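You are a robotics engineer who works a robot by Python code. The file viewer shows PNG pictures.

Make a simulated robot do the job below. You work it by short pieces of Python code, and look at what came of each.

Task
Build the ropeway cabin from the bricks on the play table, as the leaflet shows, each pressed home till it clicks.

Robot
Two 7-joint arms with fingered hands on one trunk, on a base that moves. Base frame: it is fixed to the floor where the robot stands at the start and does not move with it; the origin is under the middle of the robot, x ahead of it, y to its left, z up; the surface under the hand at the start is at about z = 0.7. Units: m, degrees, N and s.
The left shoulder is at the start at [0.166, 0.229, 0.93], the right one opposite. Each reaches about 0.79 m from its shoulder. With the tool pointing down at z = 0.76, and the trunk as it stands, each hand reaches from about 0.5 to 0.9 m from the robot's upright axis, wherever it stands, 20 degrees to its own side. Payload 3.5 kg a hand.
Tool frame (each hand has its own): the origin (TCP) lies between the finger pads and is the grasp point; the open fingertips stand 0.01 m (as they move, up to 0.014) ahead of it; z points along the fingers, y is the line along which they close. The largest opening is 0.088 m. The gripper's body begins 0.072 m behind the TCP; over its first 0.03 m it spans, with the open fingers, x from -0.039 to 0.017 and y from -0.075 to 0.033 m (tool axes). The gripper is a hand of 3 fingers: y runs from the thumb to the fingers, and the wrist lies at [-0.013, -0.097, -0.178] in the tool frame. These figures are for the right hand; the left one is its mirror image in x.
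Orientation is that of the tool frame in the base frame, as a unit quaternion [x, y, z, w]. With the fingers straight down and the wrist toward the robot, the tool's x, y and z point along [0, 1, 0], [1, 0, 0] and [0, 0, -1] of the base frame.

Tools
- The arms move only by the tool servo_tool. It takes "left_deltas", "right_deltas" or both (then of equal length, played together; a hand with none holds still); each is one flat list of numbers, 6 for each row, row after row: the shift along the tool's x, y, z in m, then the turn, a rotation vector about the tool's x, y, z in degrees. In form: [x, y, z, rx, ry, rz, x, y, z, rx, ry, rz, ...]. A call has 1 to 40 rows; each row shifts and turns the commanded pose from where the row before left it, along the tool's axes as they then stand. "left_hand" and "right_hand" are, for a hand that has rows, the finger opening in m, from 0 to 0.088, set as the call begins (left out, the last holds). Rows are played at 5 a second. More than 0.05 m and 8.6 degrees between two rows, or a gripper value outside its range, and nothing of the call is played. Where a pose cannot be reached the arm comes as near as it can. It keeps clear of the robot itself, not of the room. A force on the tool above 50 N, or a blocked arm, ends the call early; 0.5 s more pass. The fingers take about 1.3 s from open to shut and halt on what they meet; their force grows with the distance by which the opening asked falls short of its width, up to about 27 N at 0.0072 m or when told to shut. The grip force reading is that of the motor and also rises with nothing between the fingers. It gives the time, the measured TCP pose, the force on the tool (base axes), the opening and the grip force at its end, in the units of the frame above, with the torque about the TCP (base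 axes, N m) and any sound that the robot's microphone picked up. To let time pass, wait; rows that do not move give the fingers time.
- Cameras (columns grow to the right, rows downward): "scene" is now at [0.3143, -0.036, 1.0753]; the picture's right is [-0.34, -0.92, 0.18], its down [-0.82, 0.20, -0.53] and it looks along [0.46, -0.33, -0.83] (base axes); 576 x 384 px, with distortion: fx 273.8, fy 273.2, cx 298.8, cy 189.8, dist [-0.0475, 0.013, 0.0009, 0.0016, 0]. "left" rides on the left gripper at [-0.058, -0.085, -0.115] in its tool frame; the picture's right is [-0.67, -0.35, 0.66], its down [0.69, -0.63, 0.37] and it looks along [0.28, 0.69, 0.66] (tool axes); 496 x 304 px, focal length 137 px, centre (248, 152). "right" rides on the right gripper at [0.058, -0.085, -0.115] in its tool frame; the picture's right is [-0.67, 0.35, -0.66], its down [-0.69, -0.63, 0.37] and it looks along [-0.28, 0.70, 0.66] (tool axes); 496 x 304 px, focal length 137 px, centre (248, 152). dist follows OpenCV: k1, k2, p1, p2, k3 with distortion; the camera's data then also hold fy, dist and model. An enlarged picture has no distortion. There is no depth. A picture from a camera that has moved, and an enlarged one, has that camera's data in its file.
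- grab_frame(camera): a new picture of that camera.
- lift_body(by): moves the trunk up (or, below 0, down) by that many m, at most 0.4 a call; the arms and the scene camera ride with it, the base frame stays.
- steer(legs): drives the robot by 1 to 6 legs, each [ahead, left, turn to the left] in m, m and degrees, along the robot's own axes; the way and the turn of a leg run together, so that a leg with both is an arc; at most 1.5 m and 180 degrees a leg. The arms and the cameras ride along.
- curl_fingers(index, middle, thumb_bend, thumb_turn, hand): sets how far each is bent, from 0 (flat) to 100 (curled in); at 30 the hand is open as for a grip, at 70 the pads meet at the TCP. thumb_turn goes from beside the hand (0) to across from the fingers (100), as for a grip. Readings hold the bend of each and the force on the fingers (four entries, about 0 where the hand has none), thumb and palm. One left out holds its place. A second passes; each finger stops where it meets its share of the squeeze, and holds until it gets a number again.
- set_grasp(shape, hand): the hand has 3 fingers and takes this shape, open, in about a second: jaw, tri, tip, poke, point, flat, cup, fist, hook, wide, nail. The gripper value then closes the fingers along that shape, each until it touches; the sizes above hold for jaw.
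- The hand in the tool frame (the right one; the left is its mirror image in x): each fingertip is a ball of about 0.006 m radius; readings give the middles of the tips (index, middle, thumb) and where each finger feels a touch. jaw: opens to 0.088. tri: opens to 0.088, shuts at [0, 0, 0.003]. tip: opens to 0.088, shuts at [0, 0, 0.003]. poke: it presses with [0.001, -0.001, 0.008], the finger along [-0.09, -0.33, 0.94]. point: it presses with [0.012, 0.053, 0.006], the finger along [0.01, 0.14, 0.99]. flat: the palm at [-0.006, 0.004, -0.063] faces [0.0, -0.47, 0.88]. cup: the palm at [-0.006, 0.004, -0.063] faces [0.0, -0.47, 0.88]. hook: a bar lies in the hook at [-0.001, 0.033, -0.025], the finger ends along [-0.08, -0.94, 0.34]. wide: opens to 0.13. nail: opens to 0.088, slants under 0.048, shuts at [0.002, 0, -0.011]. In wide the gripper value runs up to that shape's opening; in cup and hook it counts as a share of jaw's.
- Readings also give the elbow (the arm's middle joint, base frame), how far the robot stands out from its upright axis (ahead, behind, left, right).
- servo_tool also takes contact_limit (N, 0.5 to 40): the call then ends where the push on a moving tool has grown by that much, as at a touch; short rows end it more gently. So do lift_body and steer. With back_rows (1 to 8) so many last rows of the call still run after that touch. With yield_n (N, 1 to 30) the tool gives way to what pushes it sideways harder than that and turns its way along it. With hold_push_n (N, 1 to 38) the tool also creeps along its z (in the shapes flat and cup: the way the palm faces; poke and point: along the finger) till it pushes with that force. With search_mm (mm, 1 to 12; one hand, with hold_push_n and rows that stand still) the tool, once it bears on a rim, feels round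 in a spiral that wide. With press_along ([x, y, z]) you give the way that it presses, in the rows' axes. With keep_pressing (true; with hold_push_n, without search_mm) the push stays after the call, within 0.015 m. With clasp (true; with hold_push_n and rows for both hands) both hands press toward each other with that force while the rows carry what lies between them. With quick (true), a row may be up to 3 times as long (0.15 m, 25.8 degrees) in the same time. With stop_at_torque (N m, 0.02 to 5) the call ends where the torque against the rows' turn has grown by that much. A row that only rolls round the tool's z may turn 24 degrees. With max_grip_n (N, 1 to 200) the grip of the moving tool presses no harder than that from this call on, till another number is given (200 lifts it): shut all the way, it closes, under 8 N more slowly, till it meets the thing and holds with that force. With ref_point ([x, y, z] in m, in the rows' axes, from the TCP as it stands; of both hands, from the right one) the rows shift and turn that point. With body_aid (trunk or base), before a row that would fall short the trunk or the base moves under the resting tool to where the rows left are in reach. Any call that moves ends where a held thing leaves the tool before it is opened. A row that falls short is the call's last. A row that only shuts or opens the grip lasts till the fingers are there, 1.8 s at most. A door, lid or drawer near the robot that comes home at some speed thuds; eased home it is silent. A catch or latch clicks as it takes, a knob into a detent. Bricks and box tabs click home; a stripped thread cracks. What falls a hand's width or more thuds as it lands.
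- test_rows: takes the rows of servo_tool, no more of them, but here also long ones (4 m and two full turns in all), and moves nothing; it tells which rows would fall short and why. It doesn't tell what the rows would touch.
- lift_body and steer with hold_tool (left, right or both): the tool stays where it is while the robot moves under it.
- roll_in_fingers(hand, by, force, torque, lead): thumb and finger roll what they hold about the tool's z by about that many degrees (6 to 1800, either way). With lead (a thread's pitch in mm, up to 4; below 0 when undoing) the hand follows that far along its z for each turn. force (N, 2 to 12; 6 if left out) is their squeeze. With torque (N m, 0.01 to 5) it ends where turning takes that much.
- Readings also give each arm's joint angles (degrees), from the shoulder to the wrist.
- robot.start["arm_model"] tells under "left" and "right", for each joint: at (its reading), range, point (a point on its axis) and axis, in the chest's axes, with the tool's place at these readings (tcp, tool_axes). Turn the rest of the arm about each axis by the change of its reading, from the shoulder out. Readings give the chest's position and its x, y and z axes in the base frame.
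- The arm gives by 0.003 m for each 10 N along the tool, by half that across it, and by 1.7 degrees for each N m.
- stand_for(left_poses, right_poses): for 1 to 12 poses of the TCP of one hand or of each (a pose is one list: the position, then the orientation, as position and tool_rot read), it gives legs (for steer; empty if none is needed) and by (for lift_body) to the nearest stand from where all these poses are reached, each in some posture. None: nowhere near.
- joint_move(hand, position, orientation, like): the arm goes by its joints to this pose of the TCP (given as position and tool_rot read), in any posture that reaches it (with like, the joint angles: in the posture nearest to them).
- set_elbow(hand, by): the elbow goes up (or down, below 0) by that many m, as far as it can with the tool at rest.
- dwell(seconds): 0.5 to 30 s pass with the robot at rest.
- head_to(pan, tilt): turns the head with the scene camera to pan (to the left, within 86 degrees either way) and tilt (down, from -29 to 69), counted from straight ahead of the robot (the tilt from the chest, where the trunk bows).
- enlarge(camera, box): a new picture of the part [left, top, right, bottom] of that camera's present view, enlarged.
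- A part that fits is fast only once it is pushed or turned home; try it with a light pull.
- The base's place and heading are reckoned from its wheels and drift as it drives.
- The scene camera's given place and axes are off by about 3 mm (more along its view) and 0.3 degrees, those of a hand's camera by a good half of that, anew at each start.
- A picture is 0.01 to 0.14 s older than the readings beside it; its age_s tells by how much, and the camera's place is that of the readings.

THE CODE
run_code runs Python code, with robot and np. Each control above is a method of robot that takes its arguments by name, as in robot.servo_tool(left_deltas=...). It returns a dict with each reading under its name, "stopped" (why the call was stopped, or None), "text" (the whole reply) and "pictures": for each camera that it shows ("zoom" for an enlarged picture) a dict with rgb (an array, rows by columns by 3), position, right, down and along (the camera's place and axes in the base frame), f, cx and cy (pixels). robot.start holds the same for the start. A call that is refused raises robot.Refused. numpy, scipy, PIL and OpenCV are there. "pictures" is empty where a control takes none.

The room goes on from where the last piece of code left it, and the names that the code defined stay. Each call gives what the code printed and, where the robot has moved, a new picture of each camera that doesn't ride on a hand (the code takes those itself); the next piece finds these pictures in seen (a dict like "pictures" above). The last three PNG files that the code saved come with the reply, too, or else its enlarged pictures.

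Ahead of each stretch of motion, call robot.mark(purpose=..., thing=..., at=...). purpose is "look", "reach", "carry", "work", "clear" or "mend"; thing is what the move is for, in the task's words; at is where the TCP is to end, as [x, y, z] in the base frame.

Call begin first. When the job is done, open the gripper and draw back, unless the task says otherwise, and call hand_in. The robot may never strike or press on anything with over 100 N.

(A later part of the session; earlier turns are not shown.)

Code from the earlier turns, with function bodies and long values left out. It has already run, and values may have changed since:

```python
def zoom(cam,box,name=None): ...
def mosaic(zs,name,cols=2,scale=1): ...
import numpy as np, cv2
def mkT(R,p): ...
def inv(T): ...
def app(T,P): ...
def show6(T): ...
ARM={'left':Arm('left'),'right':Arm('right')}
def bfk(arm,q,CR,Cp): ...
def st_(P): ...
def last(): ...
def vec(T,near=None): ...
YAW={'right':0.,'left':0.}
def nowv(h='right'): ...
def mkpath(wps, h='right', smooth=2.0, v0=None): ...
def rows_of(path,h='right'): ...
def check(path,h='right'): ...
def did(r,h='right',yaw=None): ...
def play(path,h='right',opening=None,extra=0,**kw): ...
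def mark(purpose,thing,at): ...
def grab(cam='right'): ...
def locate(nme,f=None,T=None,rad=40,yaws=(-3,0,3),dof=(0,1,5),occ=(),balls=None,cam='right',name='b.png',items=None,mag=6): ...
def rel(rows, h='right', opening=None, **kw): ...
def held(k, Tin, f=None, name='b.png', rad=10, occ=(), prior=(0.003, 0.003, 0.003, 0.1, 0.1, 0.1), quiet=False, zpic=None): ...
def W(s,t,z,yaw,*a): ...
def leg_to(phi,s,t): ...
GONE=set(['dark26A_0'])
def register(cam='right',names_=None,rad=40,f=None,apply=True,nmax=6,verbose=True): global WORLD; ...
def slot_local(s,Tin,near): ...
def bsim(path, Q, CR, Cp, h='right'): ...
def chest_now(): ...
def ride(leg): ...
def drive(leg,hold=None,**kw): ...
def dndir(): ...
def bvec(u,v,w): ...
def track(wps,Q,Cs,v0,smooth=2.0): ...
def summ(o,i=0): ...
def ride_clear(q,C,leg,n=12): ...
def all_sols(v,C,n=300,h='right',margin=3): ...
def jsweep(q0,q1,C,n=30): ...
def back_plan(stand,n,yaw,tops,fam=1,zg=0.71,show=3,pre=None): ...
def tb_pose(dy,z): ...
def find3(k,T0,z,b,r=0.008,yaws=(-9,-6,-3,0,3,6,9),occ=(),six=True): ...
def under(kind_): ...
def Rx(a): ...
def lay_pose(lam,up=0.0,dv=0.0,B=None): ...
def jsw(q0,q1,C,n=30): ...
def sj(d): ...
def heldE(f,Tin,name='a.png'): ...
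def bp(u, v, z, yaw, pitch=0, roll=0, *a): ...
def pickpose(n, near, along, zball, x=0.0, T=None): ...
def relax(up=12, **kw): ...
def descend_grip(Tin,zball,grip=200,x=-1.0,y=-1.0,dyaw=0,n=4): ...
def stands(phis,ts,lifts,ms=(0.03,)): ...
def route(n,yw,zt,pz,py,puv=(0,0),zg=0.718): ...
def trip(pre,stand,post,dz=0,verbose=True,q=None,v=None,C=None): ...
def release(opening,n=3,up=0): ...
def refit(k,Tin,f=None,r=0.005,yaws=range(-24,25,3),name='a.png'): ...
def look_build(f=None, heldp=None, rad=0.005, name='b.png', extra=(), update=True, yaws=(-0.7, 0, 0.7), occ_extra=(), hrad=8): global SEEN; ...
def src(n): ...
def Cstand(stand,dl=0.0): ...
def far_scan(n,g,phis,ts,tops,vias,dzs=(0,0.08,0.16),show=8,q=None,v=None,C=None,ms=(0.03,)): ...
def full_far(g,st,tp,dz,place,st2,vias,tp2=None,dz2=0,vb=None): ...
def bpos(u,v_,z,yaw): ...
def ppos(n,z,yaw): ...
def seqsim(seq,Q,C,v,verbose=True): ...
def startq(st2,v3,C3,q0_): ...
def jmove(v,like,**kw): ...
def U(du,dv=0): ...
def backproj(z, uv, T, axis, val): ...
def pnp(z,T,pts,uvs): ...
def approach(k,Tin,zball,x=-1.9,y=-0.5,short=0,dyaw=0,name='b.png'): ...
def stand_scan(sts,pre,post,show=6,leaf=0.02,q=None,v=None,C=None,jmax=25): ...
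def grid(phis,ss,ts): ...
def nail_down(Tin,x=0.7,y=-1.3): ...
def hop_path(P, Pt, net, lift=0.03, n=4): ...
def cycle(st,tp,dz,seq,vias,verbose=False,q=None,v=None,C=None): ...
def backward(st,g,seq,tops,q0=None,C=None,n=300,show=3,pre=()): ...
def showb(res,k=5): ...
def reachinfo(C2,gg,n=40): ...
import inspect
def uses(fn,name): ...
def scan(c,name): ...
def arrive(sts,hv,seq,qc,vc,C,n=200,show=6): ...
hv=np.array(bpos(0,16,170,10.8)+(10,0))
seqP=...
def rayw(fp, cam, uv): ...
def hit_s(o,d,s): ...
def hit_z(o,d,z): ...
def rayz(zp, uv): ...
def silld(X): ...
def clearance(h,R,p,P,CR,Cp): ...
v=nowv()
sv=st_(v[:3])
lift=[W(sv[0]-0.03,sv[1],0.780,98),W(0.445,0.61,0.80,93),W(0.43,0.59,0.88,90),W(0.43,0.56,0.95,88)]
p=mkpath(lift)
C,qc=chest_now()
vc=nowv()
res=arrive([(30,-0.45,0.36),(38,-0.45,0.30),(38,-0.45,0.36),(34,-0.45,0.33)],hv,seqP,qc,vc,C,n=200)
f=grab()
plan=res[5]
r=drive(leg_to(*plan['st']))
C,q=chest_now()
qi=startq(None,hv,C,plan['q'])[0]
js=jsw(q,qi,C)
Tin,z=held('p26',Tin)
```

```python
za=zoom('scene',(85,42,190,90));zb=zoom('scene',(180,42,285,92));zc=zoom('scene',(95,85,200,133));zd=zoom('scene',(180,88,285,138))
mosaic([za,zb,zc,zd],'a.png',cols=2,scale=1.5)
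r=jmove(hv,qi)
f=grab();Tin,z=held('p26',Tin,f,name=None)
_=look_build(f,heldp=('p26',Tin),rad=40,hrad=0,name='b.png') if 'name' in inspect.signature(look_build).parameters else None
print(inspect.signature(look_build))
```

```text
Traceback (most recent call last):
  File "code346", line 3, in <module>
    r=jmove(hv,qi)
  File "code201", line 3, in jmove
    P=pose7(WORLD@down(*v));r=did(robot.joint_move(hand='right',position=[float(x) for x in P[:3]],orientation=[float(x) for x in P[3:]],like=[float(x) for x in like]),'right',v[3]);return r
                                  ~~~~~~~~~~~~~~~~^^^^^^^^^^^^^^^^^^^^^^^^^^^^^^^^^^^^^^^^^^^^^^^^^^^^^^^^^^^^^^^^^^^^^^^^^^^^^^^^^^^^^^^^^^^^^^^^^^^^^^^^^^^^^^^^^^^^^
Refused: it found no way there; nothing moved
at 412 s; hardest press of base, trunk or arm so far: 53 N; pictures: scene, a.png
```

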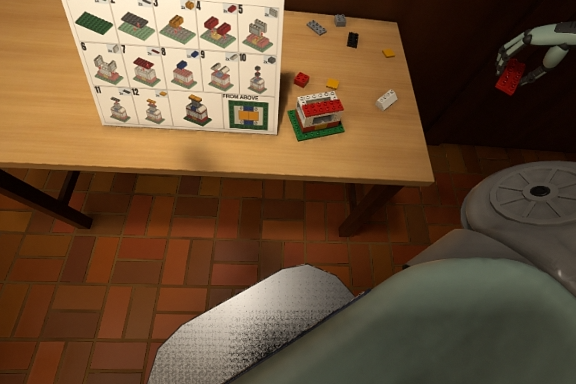

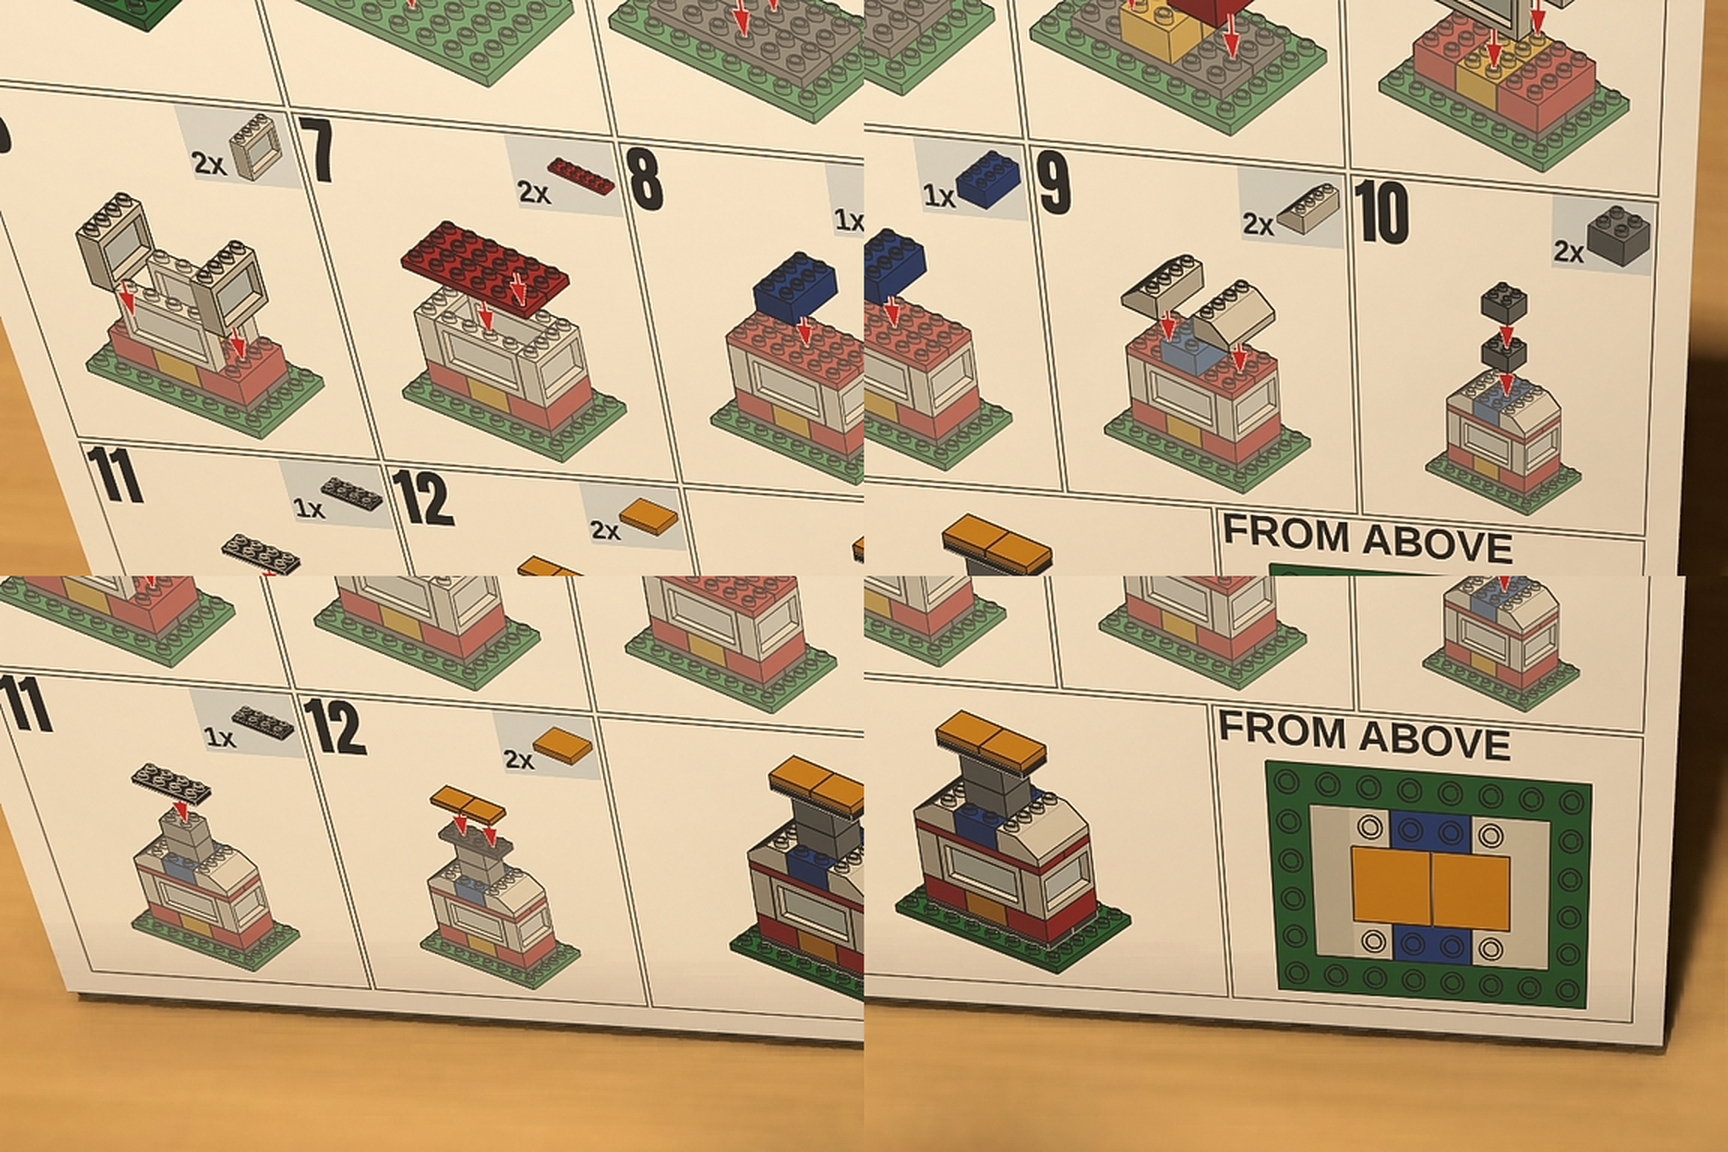

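```python
C,q=chest_now();v=nowv();print(v,hv)
for via in ([],[(0.38,-0.35,0.90,20)],[(0.36,-0.45,0.88,15)],[(0.40,-0.42,0.92,25)]):
    o,p=track(via+[tuple(hv)],q[None],C[None],v);print(summ(o))
    Q,v2,w=seqsim(seqP,o['Q'],C,p[-1],verbose=False);print('    ',w.round(3).tolist(),Q.round(0))
```

```text
[ 0.32415066 -0.51598478  0.9505     45.69394029  0.21308103 -0.0846358 ] [ 0.43154339 -0.19365844  0.87       10.8        10.          0.        ]
err 0.123 leaf 0.078 self 0.198 wall 0.210 mar 1 j4 27 jump 19 q [-35. 146.   8. 103. -21.  11. 171.] elbow z 1.26
     [[0.054, 0.078, 42.307, 1.0, 0.199], [0.053, 0.061, 33.763, 1.0, 0.201], [0.0, 0.062, 33.718, 1.0, 0.21], [0.0, 0.046, 33.916, 2.14, 0.204]] [[-51. 136.  29. 110.  54. -33. 108.]]
err 0.001 leaf 0.058 self 0.197 wall 0.214 mar 1 j4 22 jump 81 q [-39. 146.  22. 106.  99. -31.  75.] elbow z 1.25
     [[0.01, 0.045, 39.919, 1.0, 0.197], [0.006, 0.059, 33.899, 1.0, 0.202], [0.0, 0.062, 33.75, 1.0, 0.211], [0.0, 0.046, 33.918, 2.158, 0.204]] [[-51. 136.  29. 110.  54. -33. 107.]]
err 0.001 leaf 0.058 self 0.197 wall 0.214 mar 1 j4 25 jump 61 q [-39. 146.  23. 106.  99. -31.  75.] elbow z 1.25
     [[0.01, 0.045, 39.918, 1.0, 0.197], [0.006, 0.059, 33.899, 1.0, 0.202], [0.0, 0.062, 33.75, 1.0, 0.211], [0.0, 0.046, 33.918, 2.158, 0.204]] [[-51. 136.  29. 110.  54. -33. 107.]]
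err 0.050 leaf 0.058 self 0.197 wall 0.201 mar 1 j4 30 jump 66 q [-39. 146.  23. 105.  99. -31.  75.] elbow z 1.25
     [[0.01, 0.045, 39.92, 1.0, 0.197], [0.006, 0.059, 33.899, 1.0, 0.202], [0.0, 0.062, 33.75, 1.0, 0.211], [0.0, 0.046, 33.918, 2.158, 0.204]] [[-51. 136.  29. 110.  54. -33. 107.]]
at 412 s; hardest press of base, trunk or arm so far: 53 N; pictures: none, as the robot has not moved
```

```python
def arrivals(hv,seq,n=400,show=12):
    C,q=chest_now();qq,a,P=all_sols(hv,C,n=n,margin=10);Q0=qq[a>0.03]
    N=len(Q0);Cs=np.repeat(C[None],N,0);Q=Q0;vv=hv;lf=np.ones(N);mar=lf*99;er=lf*0;jp=lf*0;sf=lf*1;j4=lf*99
    for nme,w in seq:
        o,p=track(w,Q,Cs,vv);Q=o['Q'];vv=p[-1];lf=np.minimum(lf,o['leaf']);mar=np.minimum(mar,o['mar']);er=np.maximum(er,o['err']);jp=np.maximum(jp,o['jump']);sf=np.minimum(sf,o['self']);j4=np.minimum(j4,o['j4'])
    out=[]
    for i in np.argsort(np.abs(Q0-q).max(1)):
        if er[i]>0.002 or lf[i]<0.02 or mar[i]<8 or sf[i]<0.02: continue
        if any(np.abs(Q0[i]-x['q']).max()<12 for x in out): continue
        out.append(dict(q=Q0[i],js=jsw(q,Q0[i],C),txt='leaf %.3f mar %.0f jump %.0f self %.3f j4 %.0f'%(lf[i],mar[i],jp[i],sf[i],j4[i])))
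    for x in out[:show]: print(x['q'].round(0),x['txt'],'|',sj(x['js']))
    return out
A10=arrivals(hv,seqP)
hv0=np.array(bpos(0,16,170,10.8)+(0,0));print();A0=arrivals(hv0,seqP)
```

```text
[ 127.   84. -137.  112.   85.  -47.   84.] leaf 0.046 mar 10 jump 16 self 0.224 j4 26 | leaf 0.058 tab 0.207 self 0.222 zmin 0.864 dip 0.006 dev 0.084 tilt 23.276 dq 108.132 len 0.416
[ 116.   88. -122.  113.   86.  -54.   83.] leaf 0.046 mar 23 jump 14 self 0.231 j4 26 | leaf 0.058 tab 0.213 self 0.222 zmin 0.869 dip 0.001 dev 0.098 tilt 22.770 dq 111.198 len 0.424
[ 97.  91. -99. 113.  87. -63.  83.] leaf 0.046 mar 45 jump 12 self 0.240 j4 25 | leaf 0.058 tab 0.214 self 0.222 zmin 0.870 dip 0.000 dev 0.115 tilt 22.897 dq 119.831 len 0.439
[ 83.  91. -81. 113.  88. -68.  82.] leaf 0.046 mar 52 jump 11 self 0.245 j4 25 | leaf 0.058 tab 0.214 self 0.222 zmin 0.870 dip 0.000 dev 0.125 tilt 23.416 dq 125.648 len 0.450
[ 72.  90. -68. 113.  89. -73.  82.] leaf 0.046 mar 53 jump 10 self 0.248 j4 25 | leaf 0.058 tab 0.214 self 0.222 zmin 0.870 dip 0.000 dev 0.132 tilt 23.991 dq 130.241 len 0.459
[ 62.  88. -55. 113.  89. -78.  82.] leaf 0.046 mar 55 jump 10 self 0.250 j4 26 | leaf 0.058 tab 0.214 self 0.222 zmin 0.870 dip 0.000 dev 0.138 tilt 24.733 dq 135.534 len 0.468
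[ 52.  -1.  41. 112.  97. 154.  92.] leaf 0.046 mar 8 jump 7 self 0.040 j4 26 | leaf 0.058 tab 0.125 self 0.106 zmin 0.870 dip 0.000 dev 0.414 tilt 126.048 dq 138.933 len 1.269
[ 52.  84. -42. 112.  89. -85.  82.] leaf 0.046 mar 59 jump 9 self 0.249 j4 26 | leaf 0.058 tab 0.214 self 0.222 zmin 0.870 dip 0.000 dev 0.143 tilt 25.667 dq 141.926 len 0.478
[ 44.  78. -29. 112.  89. -93.  82.] leaf 0.046 mar 65 jump 8 self 0.245 j4 27 | leaf 0.058 tab 0.214 self 0.222 zmin 0.870 dip 0.000 dev 0.148 tilt 26.881 dq 150.184 len 0.489
[ 38.  27.  16. 112. 134. 153. 128.] leaf 0.046 mar 13 jump 7 self 0.067 j4 27 | leaf 0.058 tab 0.112 self 0.163 zmin 0.870 dip 0.000 dev 0.359 tilt 149.661 dq 156.780 len 1.104
[  37.   66.  -14.  111.   89. -108.   82.] leaf 0.046 mar 56 jump 7 self 0.225 j4 27 | leaf 0.058 tab 0.214 self 0.222 zmin 0.870 dip 0.000 dev 0.153 tilt 29.239 dq 165.503 len 0.510
[  35.   55.   -4.  111.   88. -122.   81.] leaf 0.046 mar 43 jump 7 self 0.198 j4 27 | leaf 0.056 tab 0.182 self 0.222 zmin 0.870 dip 0.000 dev 0.156 tilt 31.515 dq 178.736 len 0.532

[ 124.   89. -135.  120.   63.  -49.  102.] leaf 0.046 mar 8 jump 16 self 0.223 j4 25 | leaf 0.060 tab 0.209 self 0.222 zmin 0.865 dip 0.004 dev 0.066 tilt 21.206 dq 106.393 len 0.392
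[  97.   94. -102.  121.   68.  -59.   96.] leaf 0.046 mar 41 jump 13 self 0.238 j4 25 | leaf 0.060 tab 0.216 self 0.222 zmin 0.870 dip 0.000 dev 0.088 tilt 21.080 dq 116.182 len 0.408
[ 84.  94. -86. 121.  70. -63.  94.] leaf 0.046 mar 52 jump 12 self 0.243 j4 24 | leaf 0.060 tab 0.216 self 0.222 zmin 0.870 dip 0.000 dev 0.097 tilt 21.455 dq 119.890 len 0.416
[ 70.  93. -70. 121.  72. -67.  92.] leaf 0.046 mar 53 jump 11 self 0.248 j4 25 | leaf 0.060 tab 0.216 self 0.222 zmin 0.870 dip 0.000 dev 0.104 tilt 22.075 dq 124.017 len 0.425
[ 60.  91. -57. 120.  73. -71.  91.] leaf 0.046 mar 54 jump 10 self 0.249 j4 25 | leaf 0.060 tab 0.216 self 0.222 zmin 0.870 dip 0.000 dev 0.110 tilt 22.749 dq 127.807 len 0.433
[ 48.  88. -42. 120.  74. -76.  88.] leaf 0.046 mar 58 jump 9 self 0.249 j4 26 | leaf 0.060 tab 0.216 self 0.222 zmin 0.870 dip 0.000 dev 0.115 tilt 23.822 dq 133.620 len 0.443
[ 45.  -1.  38. 120. 117. 138. 108.] leaf 0.046 mar 11 jump 7 self 0.042 j4 26 | leaf 0.060 tab 0.111 self 0.092 zmin 0.870 dip 0.000 dev 0.402 tilt 137.378 dq 140.104 len 1.226
[ 38.  82. -28. 119.  75. -84.  86.] leaf 0.046 mar 64 jump 8 self 0.246 j4 26 | leaf 0.060 tab 0.216 self 0.222 zmin 0.870 dip 0.000 dev 0.119 tilt 25.222 dq 141.046 len 0.454
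[ 37.  12.  26. 119. 130. 140. 124.] leaf 0.046 mar 20 jump 7 self 0.057 j4 26 | leaf 0.060 tab 0.112 self 0.118 zmin 0.870 dip 0.000 dev 0.368 tilt 148.006 dq 152.681 len 1.123
[ 31.  71. -14. 119.  76. -96.  82.] leaf 0.046 mar 65 jump 7 self 0.235 j4 27 | leaf 0.060 tab 0.216 self 0.222 zmin 0.870 dip 0.000 dev 0.122 tilt 27.528 dq 152.788 len 0.474
[  28.   59.   -4.  119.   75. -108.   79.] leaf 0.046 mar 54 jump 7 self 0.212 j4 27 | leaf 0.049 tab 0.184 self 0.222 zmin 0.870 dip 0.000 dev 0.124 tilt 30.305 dq 165.008 len 0.502
[ 32.  27.  15. 119. 149. 134. 146.] leaf 0.046 mar 10 jump 7 self 0.100 j4 27 | leaf 0.060 tab 0.120 self 0.158 zmin 0.870 dip 0.000 dev 0.343 tilt 160.375 dq 171.525 len 1.045
at 412 s; hardest press of base, trunk or arm so far: 53 N; pictures: none, as the robot has not moved
```

```python
hv1=np.array(bpos(60,16,180,10.8)+(0,0));C,q=chest_now()
for like in ([70,93,-70,121,72,-67,92],[48,88,-42,120,74,-76,88],[97,94,-102,121,68,-59,96]):
    qi=startq(None,hv1,C,np.array(like,float))[0];js=jsw(q,qi,C);print(qi.round(0),sj(js))
    try: r=jmove(hv1,qi);break
    except robot.Refused as e: print('refused',e)
f=grab();Tin,z=held('p26',Tin,f)
```

```text
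[ 67. 102. -70. 118.  74. -55.  79.] leaf 0.117 tab 0.226 self 0.222 zmin 0.880 dip 0.000 dev 0.095 tilt 22.823 dq 112.678 len 0.370
refused it found no way there; nothing moved
[ 41.  99. -39. 117.  77. -62.  77.] leaf 0.117 tab 0.226 self 0.222 zmin 0.880 dip 0.000 dev 0.105 tilt 23.989 dq 118.751 len 0.388
refused it found no way there; nothing moved
[  97.  102. -103.  118.   71.  -51.   81.] leaf 0.117 tab 0.226 self 0.222 zmin 0.880 dip 0.000 dev 0.081 tilt 22.160 dq 108.268 len 0.354
refused it found no way there; nothing moved
held p26 xyz(mm) [-2.6  -1.42  6.  ] ypr [179.23  -0.34 179.31] sd [0.18 0.09 0.25 0.29 0.34 0.18] frac 0.93 rms 0.56
at 412 s; hardest press of base, trunk or arm so far: 53 N; pictures: scene, b.png
```

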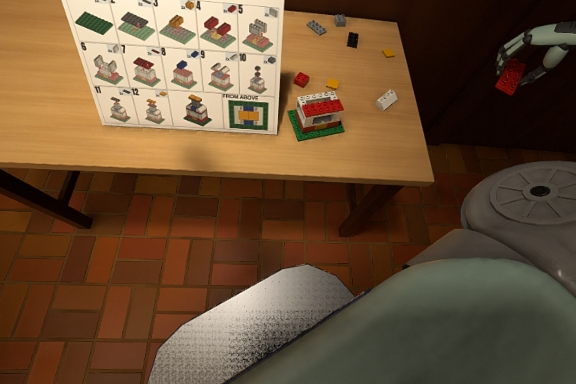

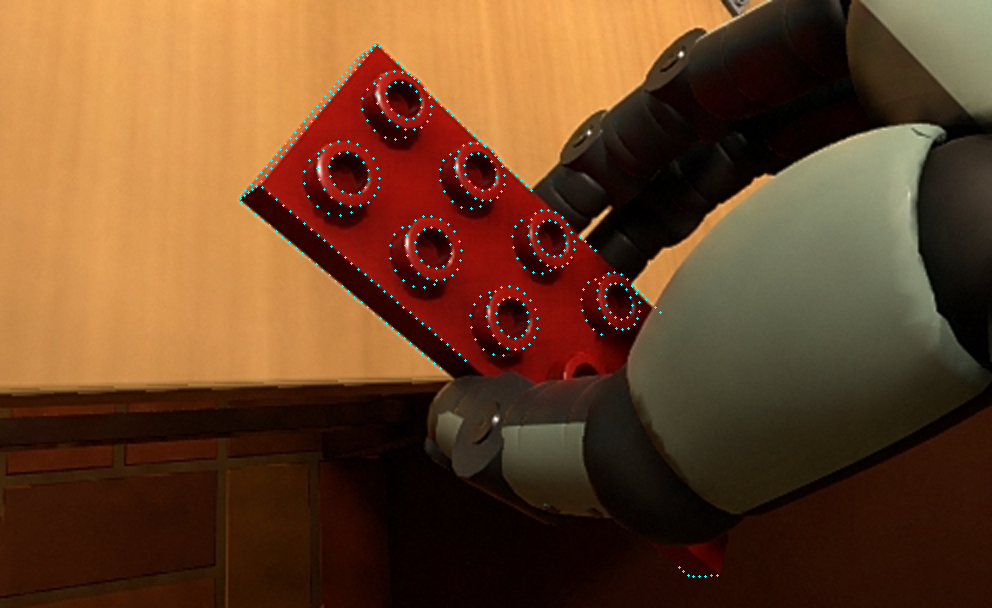

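```python
def jpath(q0,q1,C,yaw0,n=14):
    u=np.linspace(0,1,n+1)[1:];u=0.5*(u+u*u*(3-2*u))
    Q=q0+(q1-q0)*u[:,None];R,p,P,A=bfk(ARM['right'],Q,np.repeat(C[None,:3,:3],n,0),np.repeat(C[None,:3,3],n,0));out=[];y=yaw0
    for Ri,pi in zip(R,p): w=vec(mkT(Ri,pi),y);y=w[3];out.append(w)
    return np.array(out),Q
C,q=chest_now();v=nowv()
for like in ([70,93,-70,121,72,-67,92],[48,88,-42,120,74,-76,88],[97,94,-102,121,68,-59,96]):
  for h_ in (hv0,hv):
    qi=startq(None,h_,C,np.array(like,float))[0];pth,Qj=jpath(q,qi,C,v[3],n=16)
    o=bsim(pth,q[None],C[None,:3,:3],C[None,:3,3]);print(qi.round(0),summ(o))
    try: print('   maxrow',np.abs(np.array(rows_of(pth)).reshape(-1,6)).max(0).round(3))
    except Exception as e: print(e)
print(pth.round(2))
```

```text
[ 70.  93. -70. 121.  72. -67.  92.] err 0.000 leaf 0.060 self 0.226 wall 0.216 mar 10 j4 24 jump 20 q [ 52.  89. -47. 120.  74. -74.  89.] elbow z 1.10
   maxrow [0.022 0.034 0.013 3.622 1.52  4.379]
[ 75.  90. -71. 113.  89. -72.  82.] err 0.000 leaf 0.058 self 0.226 wall 0.214 mar 11 j4 31 jump 25 q [ 56.  86. -47. 113.  89. -82.  82.] elbow z 1.09
   maxrow [0.025 0.035 0.014 5.202 1.782 5.017]
[ 48.  88. -42. 120.  74. -76.  89.] err 0.001 leaf 0.060 self 0.226 wall 0.216 mar 11 j4 25 jump 33 q [ 42.  85. -34. 119.  75. -80.  87.] elbow z 1.07
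   maxrow [0.022 0.038 0.012 3.937 2.086 4.637]
[ 54.  85. -44. 113.  89. -83.  82.] err 0.000 leaf 0.058 self 0.226 wall 0.214 mar 11 j4 32 jump 35 q [ 48.  81. -35. 112.  89. -89.  82.] elbow z 1.06
   maxrow [0.024 0.039 0.013 5.507 2.403 5.354]
[  97.   94. -102.  121.   68.  -59.   96.] err 0.000 leaf 0.060 self 0.226 wall 0.216 mar 10 j4 23 jump 12 q [ 76.  94. -77. 121.  71. -65.  93.] elbow z 1.14
   maxrow [0.022 0.031 0.014 3.686 1.901 4.079]
[ 101.   91. -103.  113.   87.  -61.   83.] err 0.001 leaf 0.058 self 0.226 wall 0.214 mar 11 j4 31 jump 20 q [ 77.  91. -74. 113.  88. -71.  82.] elbow z 1.14
   maxrow [0.024 0.032 0.016 4.749 2.016 4.71 ]
[[ 3.400e-01 -5.000e-01  9.500e-01  4.474e+01 -3.290e+00 -1.110e+00]
 [ 3.700e-01 -4.900e-01  9.400e-01  4.300e+01 -7.390e+00 -1.800e+00]
 [ 3.900e-01 -4.700e-01  9.400e-01  4.049e+01 -1.177e+01 -2.090e+00]
 [ 4.200e-01 -4.500e-01  9.300e-01  3.726e+01 -1.596e+01 -1.760e+00]
 [ 4.400e-01 -4.200e-01  9.300e-01  3.346e+01 -1.946e+01 -6.800e-01]
 [ 4.700e-01 -4.000e-01  9.300e-01  2.933e+01 -2.178e+01  1.070e+00]
 [ 4.800e-01 -3.800e-01  9.200e-01  2.512e+01 -2.259e+01  3.220e+00]
 [ 5.000e-01 -3.500e-01  9.200e-01  2.103e+01 -2.173e+01  5.360e+00]
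 [ 5.000e-01 -3.200e-01  9.100e-01  1.728e+01 -1.929e+01  7.060e+00]
 [ 5.000e-01 -3.000e-01  9.000e-01  1.406e+01 -1.558e+01  8.000e+00]
 [ 5.000e-01 -2.700e-01  8.900e-01  1.159e+01 -1.104e+01  8.020e+00]
 [ 4.900e-01 -2.500e-01  8.800e-01  9.990e+00 -6.150e+00  7.150e+00]
 [ 4.700e-01 -2.300e-01  8.800e-01  9.290e+00 -1.320e+00  5.620e+00]
 [ 4.600e-01 -2.100e-01  8.700e-01  9.360e+00  3.120e+00  3.700e+00]
 [ 4.400e-01 -2.000e-01  8.700e-01  9.970e+00  6.950e+00  1.730e+00]
 [ 4.300e-01 -1.900e-01  8.700e-01  1.081e+01  9.980e+00 -1.000e-02]]
at 412 s; hardest press of base, trunk or arm so far: 53 N; pictures: none, as the robot has not moved
```

```python
o=check(pth);assert o['ok']
r=play(pth)
f=grab();Tin,z=held('p26',Tin,f,name=None)
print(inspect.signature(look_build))
_=look_build(f,heldp=('p26',Tin),rad=40,hrad=0)
```

```text
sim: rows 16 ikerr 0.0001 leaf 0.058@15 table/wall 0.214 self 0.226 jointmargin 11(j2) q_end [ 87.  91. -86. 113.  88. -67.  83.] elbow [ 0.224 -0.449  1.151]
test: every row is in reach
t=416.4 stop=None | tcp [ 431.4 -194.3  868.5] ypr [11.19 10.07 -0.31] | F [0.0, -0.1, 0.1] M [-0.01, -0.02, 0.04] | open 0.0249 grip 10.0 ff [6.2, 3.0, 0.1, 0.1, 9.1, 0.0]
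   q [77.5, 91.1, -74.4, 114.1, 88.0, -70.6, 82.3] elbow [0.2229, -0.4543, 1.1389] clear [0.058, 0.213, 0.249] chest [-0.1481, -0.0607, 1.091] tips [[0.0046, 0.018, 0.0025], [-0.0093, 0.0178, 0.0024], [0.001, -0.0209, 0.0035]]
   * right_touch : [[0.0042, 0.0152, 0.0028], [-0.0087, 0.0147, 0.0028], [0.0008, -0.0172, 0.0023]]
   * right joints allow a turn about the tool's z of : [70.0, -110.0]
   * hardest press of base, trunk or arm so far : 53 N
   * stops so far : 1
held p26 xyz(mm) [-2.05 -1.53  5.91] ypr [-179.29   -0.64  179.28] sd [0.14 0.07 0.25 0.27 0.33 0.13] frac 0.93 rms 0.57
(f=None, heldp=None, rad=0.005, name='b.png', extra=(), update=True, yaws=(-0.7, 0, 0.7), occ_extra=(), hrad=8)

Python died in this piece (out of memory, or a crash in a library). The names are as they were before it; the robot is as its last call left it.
at 416 s; hardest press of base, trunk or arm so far: 53 N; pictures: scene, 1321_zoom.png, 1322_zoom.png, 1323_zoom.png
```

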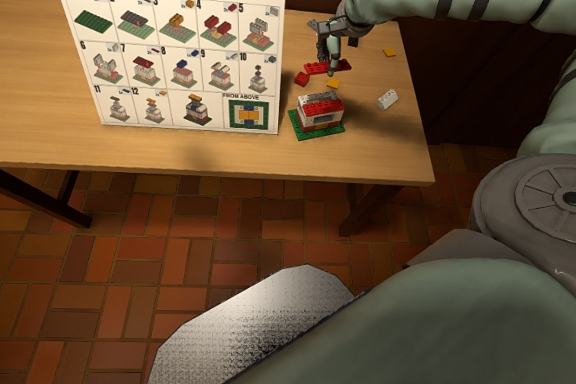

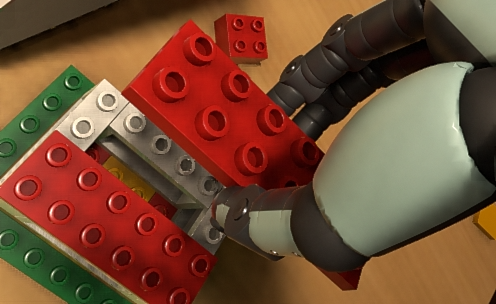

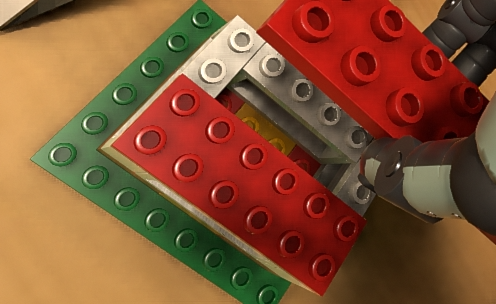

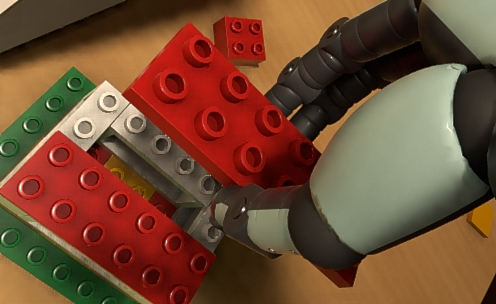

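```python
r=robot.grab_frame(camera='right');print([k for k in r if k!='pictures'])
print(last()['time_s'],YAW)
```

```text
['stopped', 'text', 'taken']
412.1 {'right': np.float64(46.224926024871365), 'left': 0.0}
at 416 s; hardest press of base, trunk or arm so far: 53 N; pictures: none, as the robot has not moved
```

```python
YAW['right']=11.0
r=did(robot.dwell(seconds=0.5),'right',11.0)
f=grab();Tin,z=held('p26',Tin,f,name=None)
_=look_build(f,heldp=('p26',Tin),rad=0.008,hrad=0)
```

```text
t=416.9 stop=None | tcp [ 431.3 -194.3  868.5] ypr [11.19 10.07 -0.31] | F [-0.2, 0.0, 0.0] M [0.0, 0.01, 0.0] | open 0.0249 grip 9.7 ff [6.0, 3.0, 0.0, 0.0, 9.1, 0.0]
   q [77.5, 91.1, -74.4, 114.1, 88.0, -70.6, 82.3] elbow [0.2229, -0.4543, 1.1389] clear [0.058, 0.213, 0.249] chest [-0.1481, -0.0607, 1.091] tips [[0.0046, 0.018, 0.0025], [-0.0093, 0.0178, 0.0024], [0.001, -0.0209, 0.0035]]
   * left_mean force : [-0.1, 0.07, -0.01]
   * right_mean force : [-0.02, -0.2, 0.04]
   * right_touch : [[0.0048, 0.015, 0.003], [-0.0086, 0.015, 0.0029], [0.0008, -0.0166, 0.0021]]
   * hardest press of base, trunk or arm so far : 53 N
   * stops so far : 1
held p26 xyz(mm) [-2.05 -1.52  5.91] ypr [-179.29   -0.63  179.28] sd [0.14 0.07 0.25 0.27 0.33 0.13] frac 0.95 rms 0.59
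held p26 xyz(mm) [-1.99 -1.59  5.82] ypr [-179.33   -0.65  179.22] sd [0.15 0.07 0.26 0.28 0.34 0.14] frac 0.93 rms 0.61
build score 1.00 xyz(mm) [ 416.77 -197.79  700.72] ypr [-7.915e+01 -1.000e-02 -2.000e-02] moved [ 0.9 -1.1  0.7] sd [0.03 0.03 0.11 0.04 0.03 0.02] frac 0.92 rms 0.79
at 417 s; hardest press of base, trunk or arm so far: 53 N; pictures: scene, b.png
```

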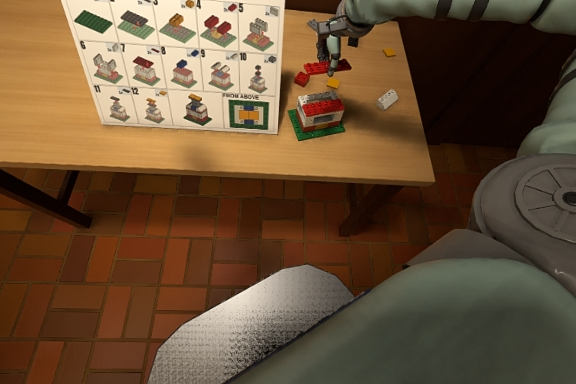

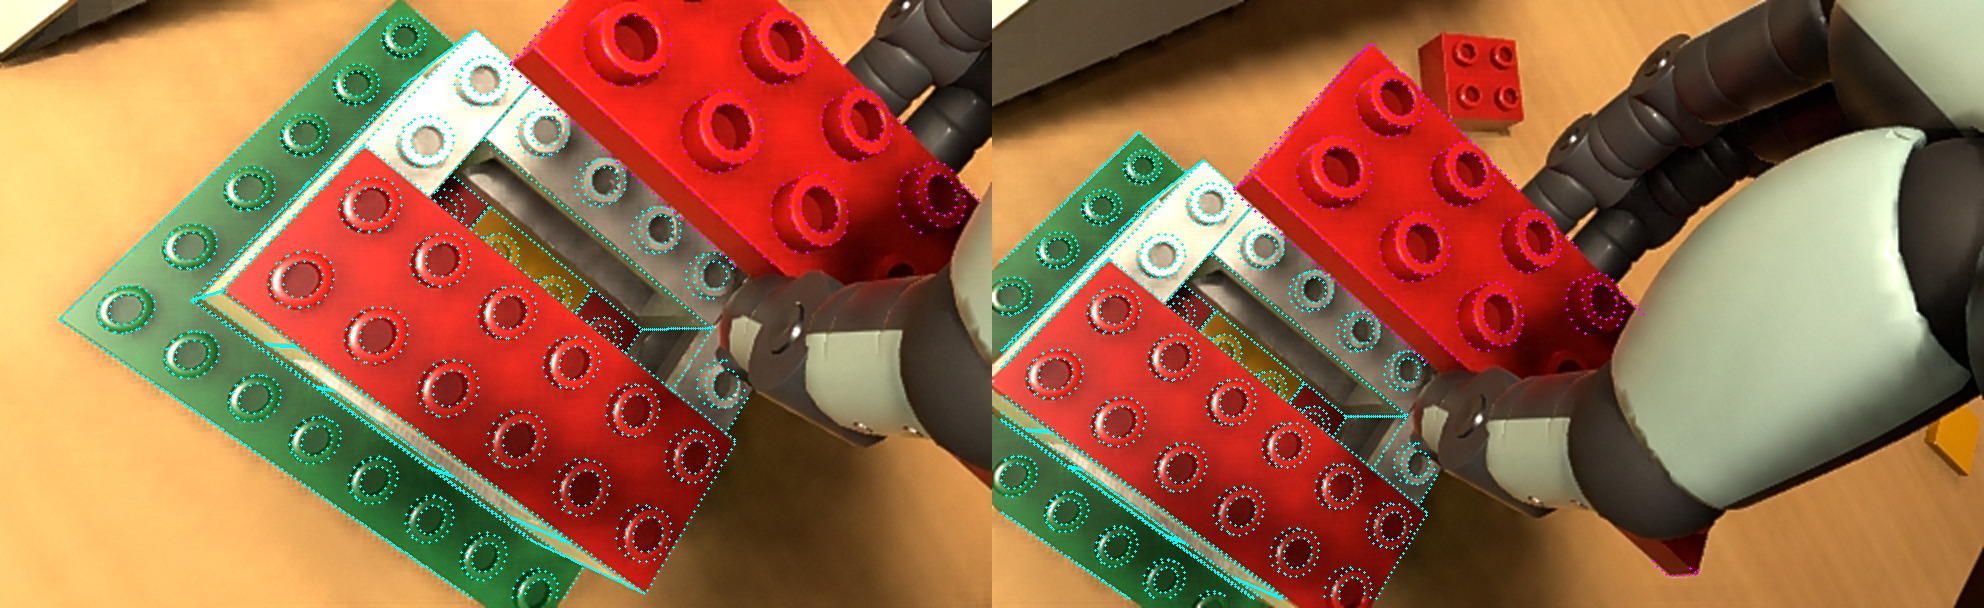

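```python
from scipy.spatial.transform import Rotation as Rot_
def Tr_(x,y,z): return mkT(np.eye(3),np.array([x,y,z])/1000)
def Rx_(a): return mkT(Rot_.from_euler('x',a,degrees=True).as_matrix(),np.zeros(3))
def Ry_(a): return mkT(Rot_.from_euler('y',a,degrees=True).as_matrix(),np.zeros(3))
def rows_to(D,fr):
    # rows (mm, deg) that take the tool to D (given in its present frame), by the shares fr
    rv=Rot_.from_matrix(D[:3,:3]).as_rotvec();prev=np.eye(4);out=[]
    for c in np.cumsum(fr)/np.sum(fr):
        T=mkT(Rot_.from_rotvec(rv*c).as_matrix(),D[:3,3]*c);d=inv(prev)@T;prev=T
        out.append(np.r_[d[:3,3]*1000,np.degrees(Rot_.from_matrix(d[:3,:3]).as_rotvec())])
    return out
def Dto(St): return SEEN['Bt']@St@inv(SEEN['Tin'])
def inbuild(): return inv(SEEN['Bt'])@SEEN['Tin']
S=slot_local('pF',SEEN['Tin'],11);print(show6(S))
def tilted(th,out,up): return Tr_(0,28.7,74.4+up)@Rx_(-th)@Tr_(0,-28.7,-74.4)@Tr_(0,out,4)@S
St=tilted(18,0.7,0);Tt=St@inv(SEEN['Tin'])
for t in last()['right_fingertips']: print((app(Tt,t)*1000-[0,0,70.4]).round(1))
D=Dto(tilted(18,0.7,8));rw=rows_to(D,[1,2,2,1.5,0.7]);print(np.round(rw,1))
r=rel(rw)
_=look_build(grab(),heldp=('p26',SEEN['Tin']),rad=0.003,hrad=0)
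print('off',show6(inv(St)@inbuild()), show6(inbuild()),show6(St))
```

```text
xyz(mm) [ 0.  16.  70.4] ypr [0. 0. 0.]
[-6.9 36.9  5. ]
[ 7.  36.9  5.3]
[-2.8 -0.5 15.6]
[[ 0.2  2.6 10.5  1.  -0.  -0.1]
 [ 0.5  5.5 20.9  2.1 -0.1 -0.1]
 [ 0.5  6.3 20.7  2.1 -0.1 -0.1]
 [ 0.4  5.2 15.3  1.5 -0.  -0.1]
 [ 0.2  2.6  7.1  0.7 -0.  -0. ]]
t=418.3 stop=None | tcp [ 435.4 -190.2  790.5] ypr [11.4  17.42  0.17] | F [-0.1, 0.6, 0.0] M [0.02, 0.01, 0.01] | open 0.0263 grip 9.9 ff [6.3, 3.6, 0.0, 0.0, 9.6, 0.0]
   q [71.8, 82.0, -76.9, 103.4, 88.0, -66.5, 76.7] elbow [0.2479, -0.4297, 1.098] clear [0.053, 0.131, 0.247] chest [-0.1478, -0.0607, 1.091] tips [[0.0046, 0.018, 0.0025], [-0.0087, 0.0193, 0.0039], [0.0014, -0.0209, 0.0019]]
   * right_touch : [[0.0049, 0.0149, 0.003], [-0.0095, 0.0147, 0.003], [0.0016, -0.0169, 0.0023]]
   * right joints allow a turn about the tool's z of : [110.0, -120.0]
   * hardest press of base, trunk or arm so far : 53 N
   * stops so far : 1
held p26 xyz(mm) [-2.24 -1.66  5.36] ypr [-179.83   -0.64  178.25] sd [0.11 0.07 0.27 0.28 0.32 0.11] frac 0.94 rms 0.58
build score 1.03 xyz(mm) [ 416.71 -198.54  700.15] ypr [-79.11   0.22   0.09] moved [-0.1 -0.8  0.2] sd [0.02 0.03 0.09 0.03 0.03 0.03] frac 0.94 rms 0.64
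off xyz(mm) [-1.97 -2.42  7.48] ypr [ 0.36  0.35 -1.06] xyz(mm) [-1.97 17.3  85.97] ypr [  0.23   0.44 -19.06] xyz(mm) [ 0.   17.29 78.11] ypr [  0.   0. -18.]
at 418 s; hardest press of base, trunk or arm so far: 53 N; pictures: scene, b.png
```

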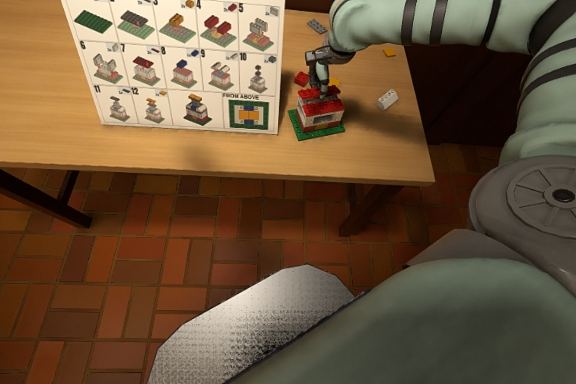

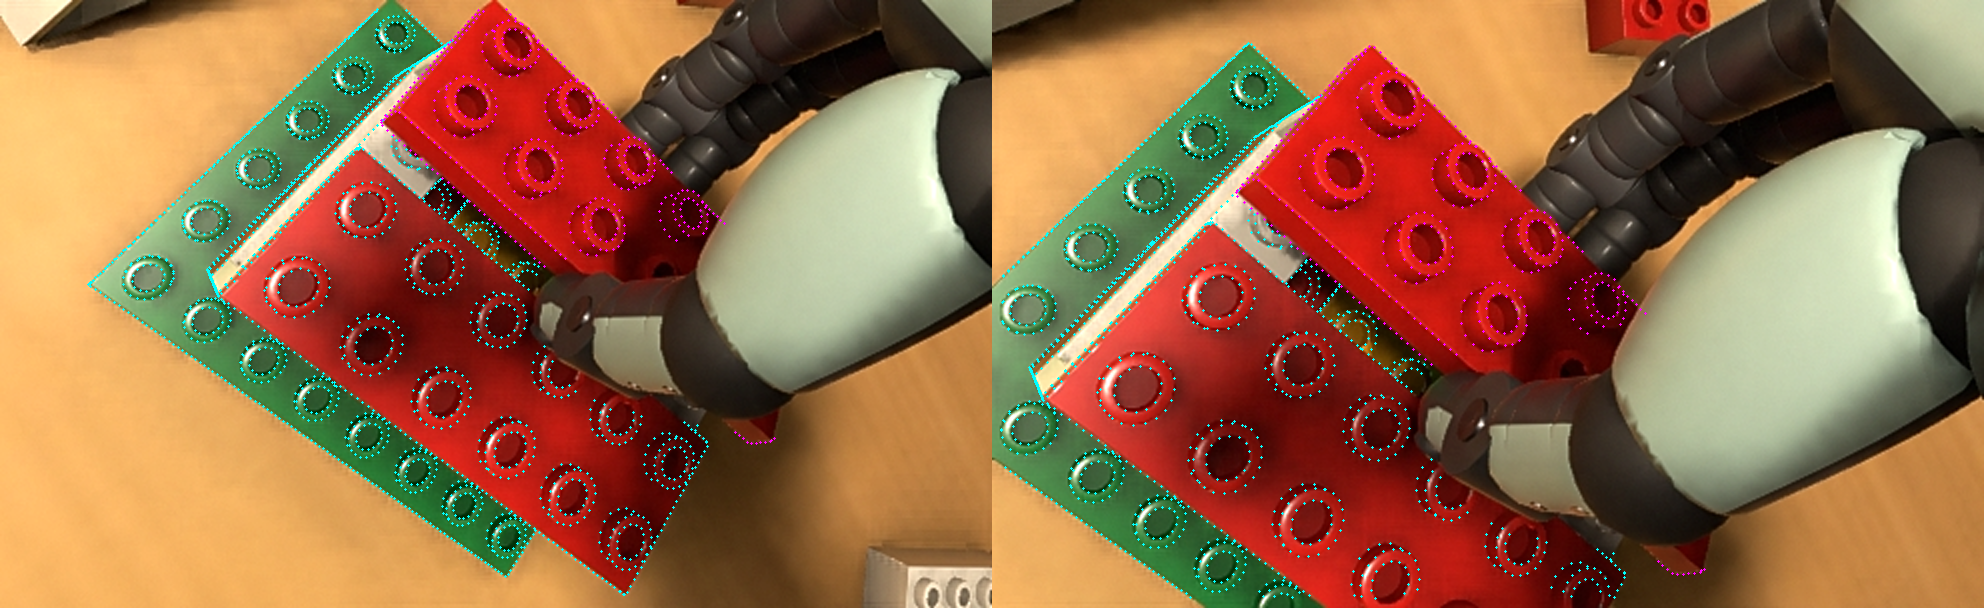

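```python
D=Dto(tilted(18,0.7,1.0));rw=rows_to(D,[1.5,1,0.6]);print(np.round(rw,1))
r=rel(rw,contact_limit=3)
_=look_build(grab(),heldp=('p26',SEEN['Tin']),rad=0.002,hrad=0)
print('off',show6(inv(St)@inbuild()), show6(inbuild()),show6(St))
```

```text
[[-0.9  0.9  3.2 -0.5 -0.2  0.2]
 [-0.6  0.6  2.1 -0.3 -0.1  0.1]
 [-0.4  0.4  1.3 -0.2 -0.1  0.1]]
t=419.3 stop=None | tcp [ 436.7 -193.6  783.9] ypr [11.47 16.65 -0.4 ] | F [0.2, 0.1, -0.1] M [-0.01, 0.03, 0.01] | open 0.0263 grip 10.1 ff [6.2, 3.5, 0.0, 0.0, 9.7, 0.0]
   q [70.9, 81.8, -77.1, 103.4, 85.9, -65.6, 77.3] elbow [0.2446, -0.4302, 1.0978] clear [0.056, 0.125, 0.248] chest [-0.148, -0.0607, 1.091] tips [[0.0046, 0.018, 0.0025], [-0.0087, 0.0193, 0.0039], [0.0014, -0.0209, 0.0019]]
   * right_touch : [[0.0052, 0.0146, 0.003], [-0.009, 0.0147, 0.0037], [0.0008, -0.0168, 0.0017]]
   * right joints allow a turn about the tool's z of : [110.0, -120.0]
   * hardest press of base, trunk or arm so far : 53 N
   * stops so far : 1
held p26 xyz(mm) [-2.3  -1.59  5.44] ypr [-179.81   -0.62  178.24] sd [0.11 0.07 0.25 0.26 0.31 0.11] frac 0.93 rms 0.51
build score 1.02 xyz(mm) [ 415.87 -197.82  701.52] ypr [-7.91e+01  1.70e-01 -3.00e-02] moved [-0.8  0.7  1.5] sd [0.02 0.03 0.08 0.03 0.03 0.03] frac 0.94 rms 0.65
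off xyz(mm) [ 1.41 -0.29  0.84] ypr [ 0.19 -0.08 -0.41] xyz(mm) [ 1.41 17.27 79.  ] ypr [ 2.000e-01 -1.000e-02 -1.841e+01] xyz(mm) [ 0.   17.29 78.11] ypr [  0.   0. -18.]
at 419 s; hardest press of base, trunk or arm so far: 53 N; pictures: scene, b.png
```

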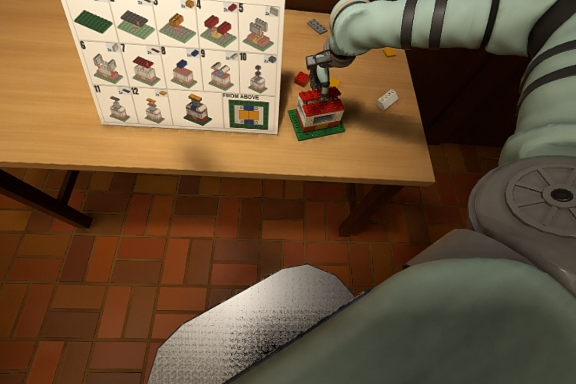

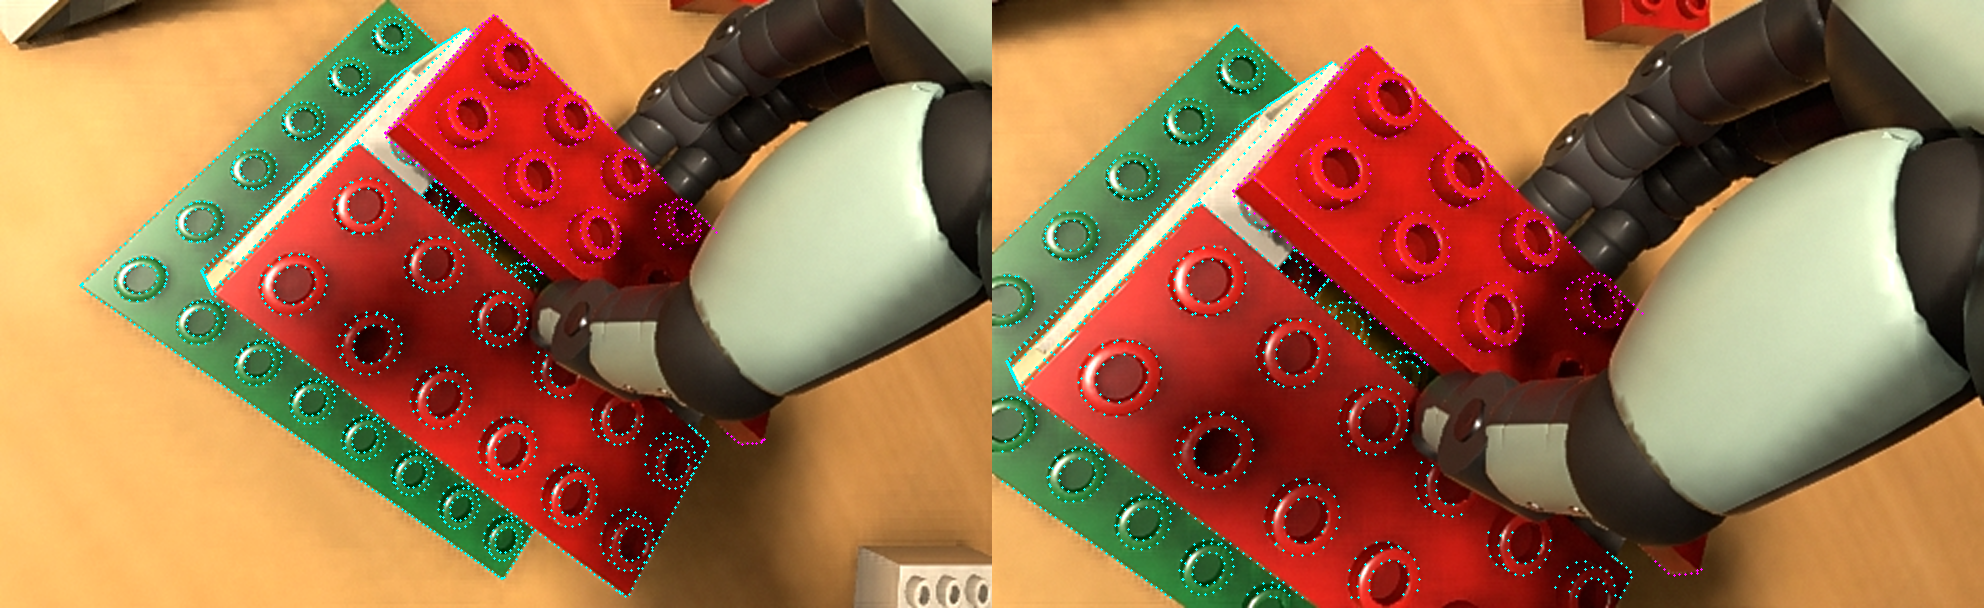

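```python
d=bvec(-1.1,0,-1.3);r=rel([d*0.7,d*0.3],contact_limit=3)
_=look_build(grab(),heldp=('p26',SEEN['Tin']),rad=0.002,hrad=0)
print('off',show6(inv(St)@inbuild()), show6(inbuild()),show6(St))
```

```text
t=420.1 stop=None | tcp [ 436.7 -192.5  781.4] ypr [11.47 16.65 -0.4 ] | F [0.3, -1.0, -0.4] M [0.01, 0.03, 0.01] | open 0.0262 grip 10.3 ff [6.1, 3.8, 0.1, 0.0, 10.2, 0.0]
   q [70.8, 81.5, -77.1, 103.2, 85.6, -65.6, 77.5] elbow [0.2473, -0.4284, 1.0948] clear [0.055, 0.123, 0.247] chest [-0.1479, -0.0607, 1.091] tips [[0.0046, 0.018, 0.0025], [-0.0087, 0.0193, 0.0039], [-0.0001, -0.0216, 0.0012]]
   * right_touch : [[0.0053, 0.0149, 0.0028], [-0.0089, 0.0143, 0.0029], [-0.0003, -0.0174, 0.003]]
   * right joints allow a turn about the tool's z of : [110.0, -120.0]
   * hardest press of base, trunk or arm so far : 53 N
   * stops so far : 1
held p26 xyz(mm) [-2.53 -1.52  5.47] ypr [179.58  -0.71 178.19] sd [0.11 0.07 0.27 0.29 0.32 0.12] frac 0.94 rms 0.52
build score 1.00 xyz(mm) [ 416.4  -199.07  702.01] ypr [-7.92e+01  2.00e-02 -1.00e-02] moved [ 0.5 -1.2  2. ] sd [0.02 0.03 0.08 0.03 0.03 0.03] frac 0.94 rms 0.65
off xyz(mm) [ 0.76  0.79 -0.66] ypr [ 0.79 -0.05 -0.5 ] xyz(mm) [ 0.76 17.84 77.24] ypr [  0.77   0.2  -18.5 ] xyz(mm) [ 0.   17.29 78.11] ypr [  0.   0. -18.]
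at 420 s; hardest press of base, trunk or arm so far: 53 N; pictures: scene, b.png
```

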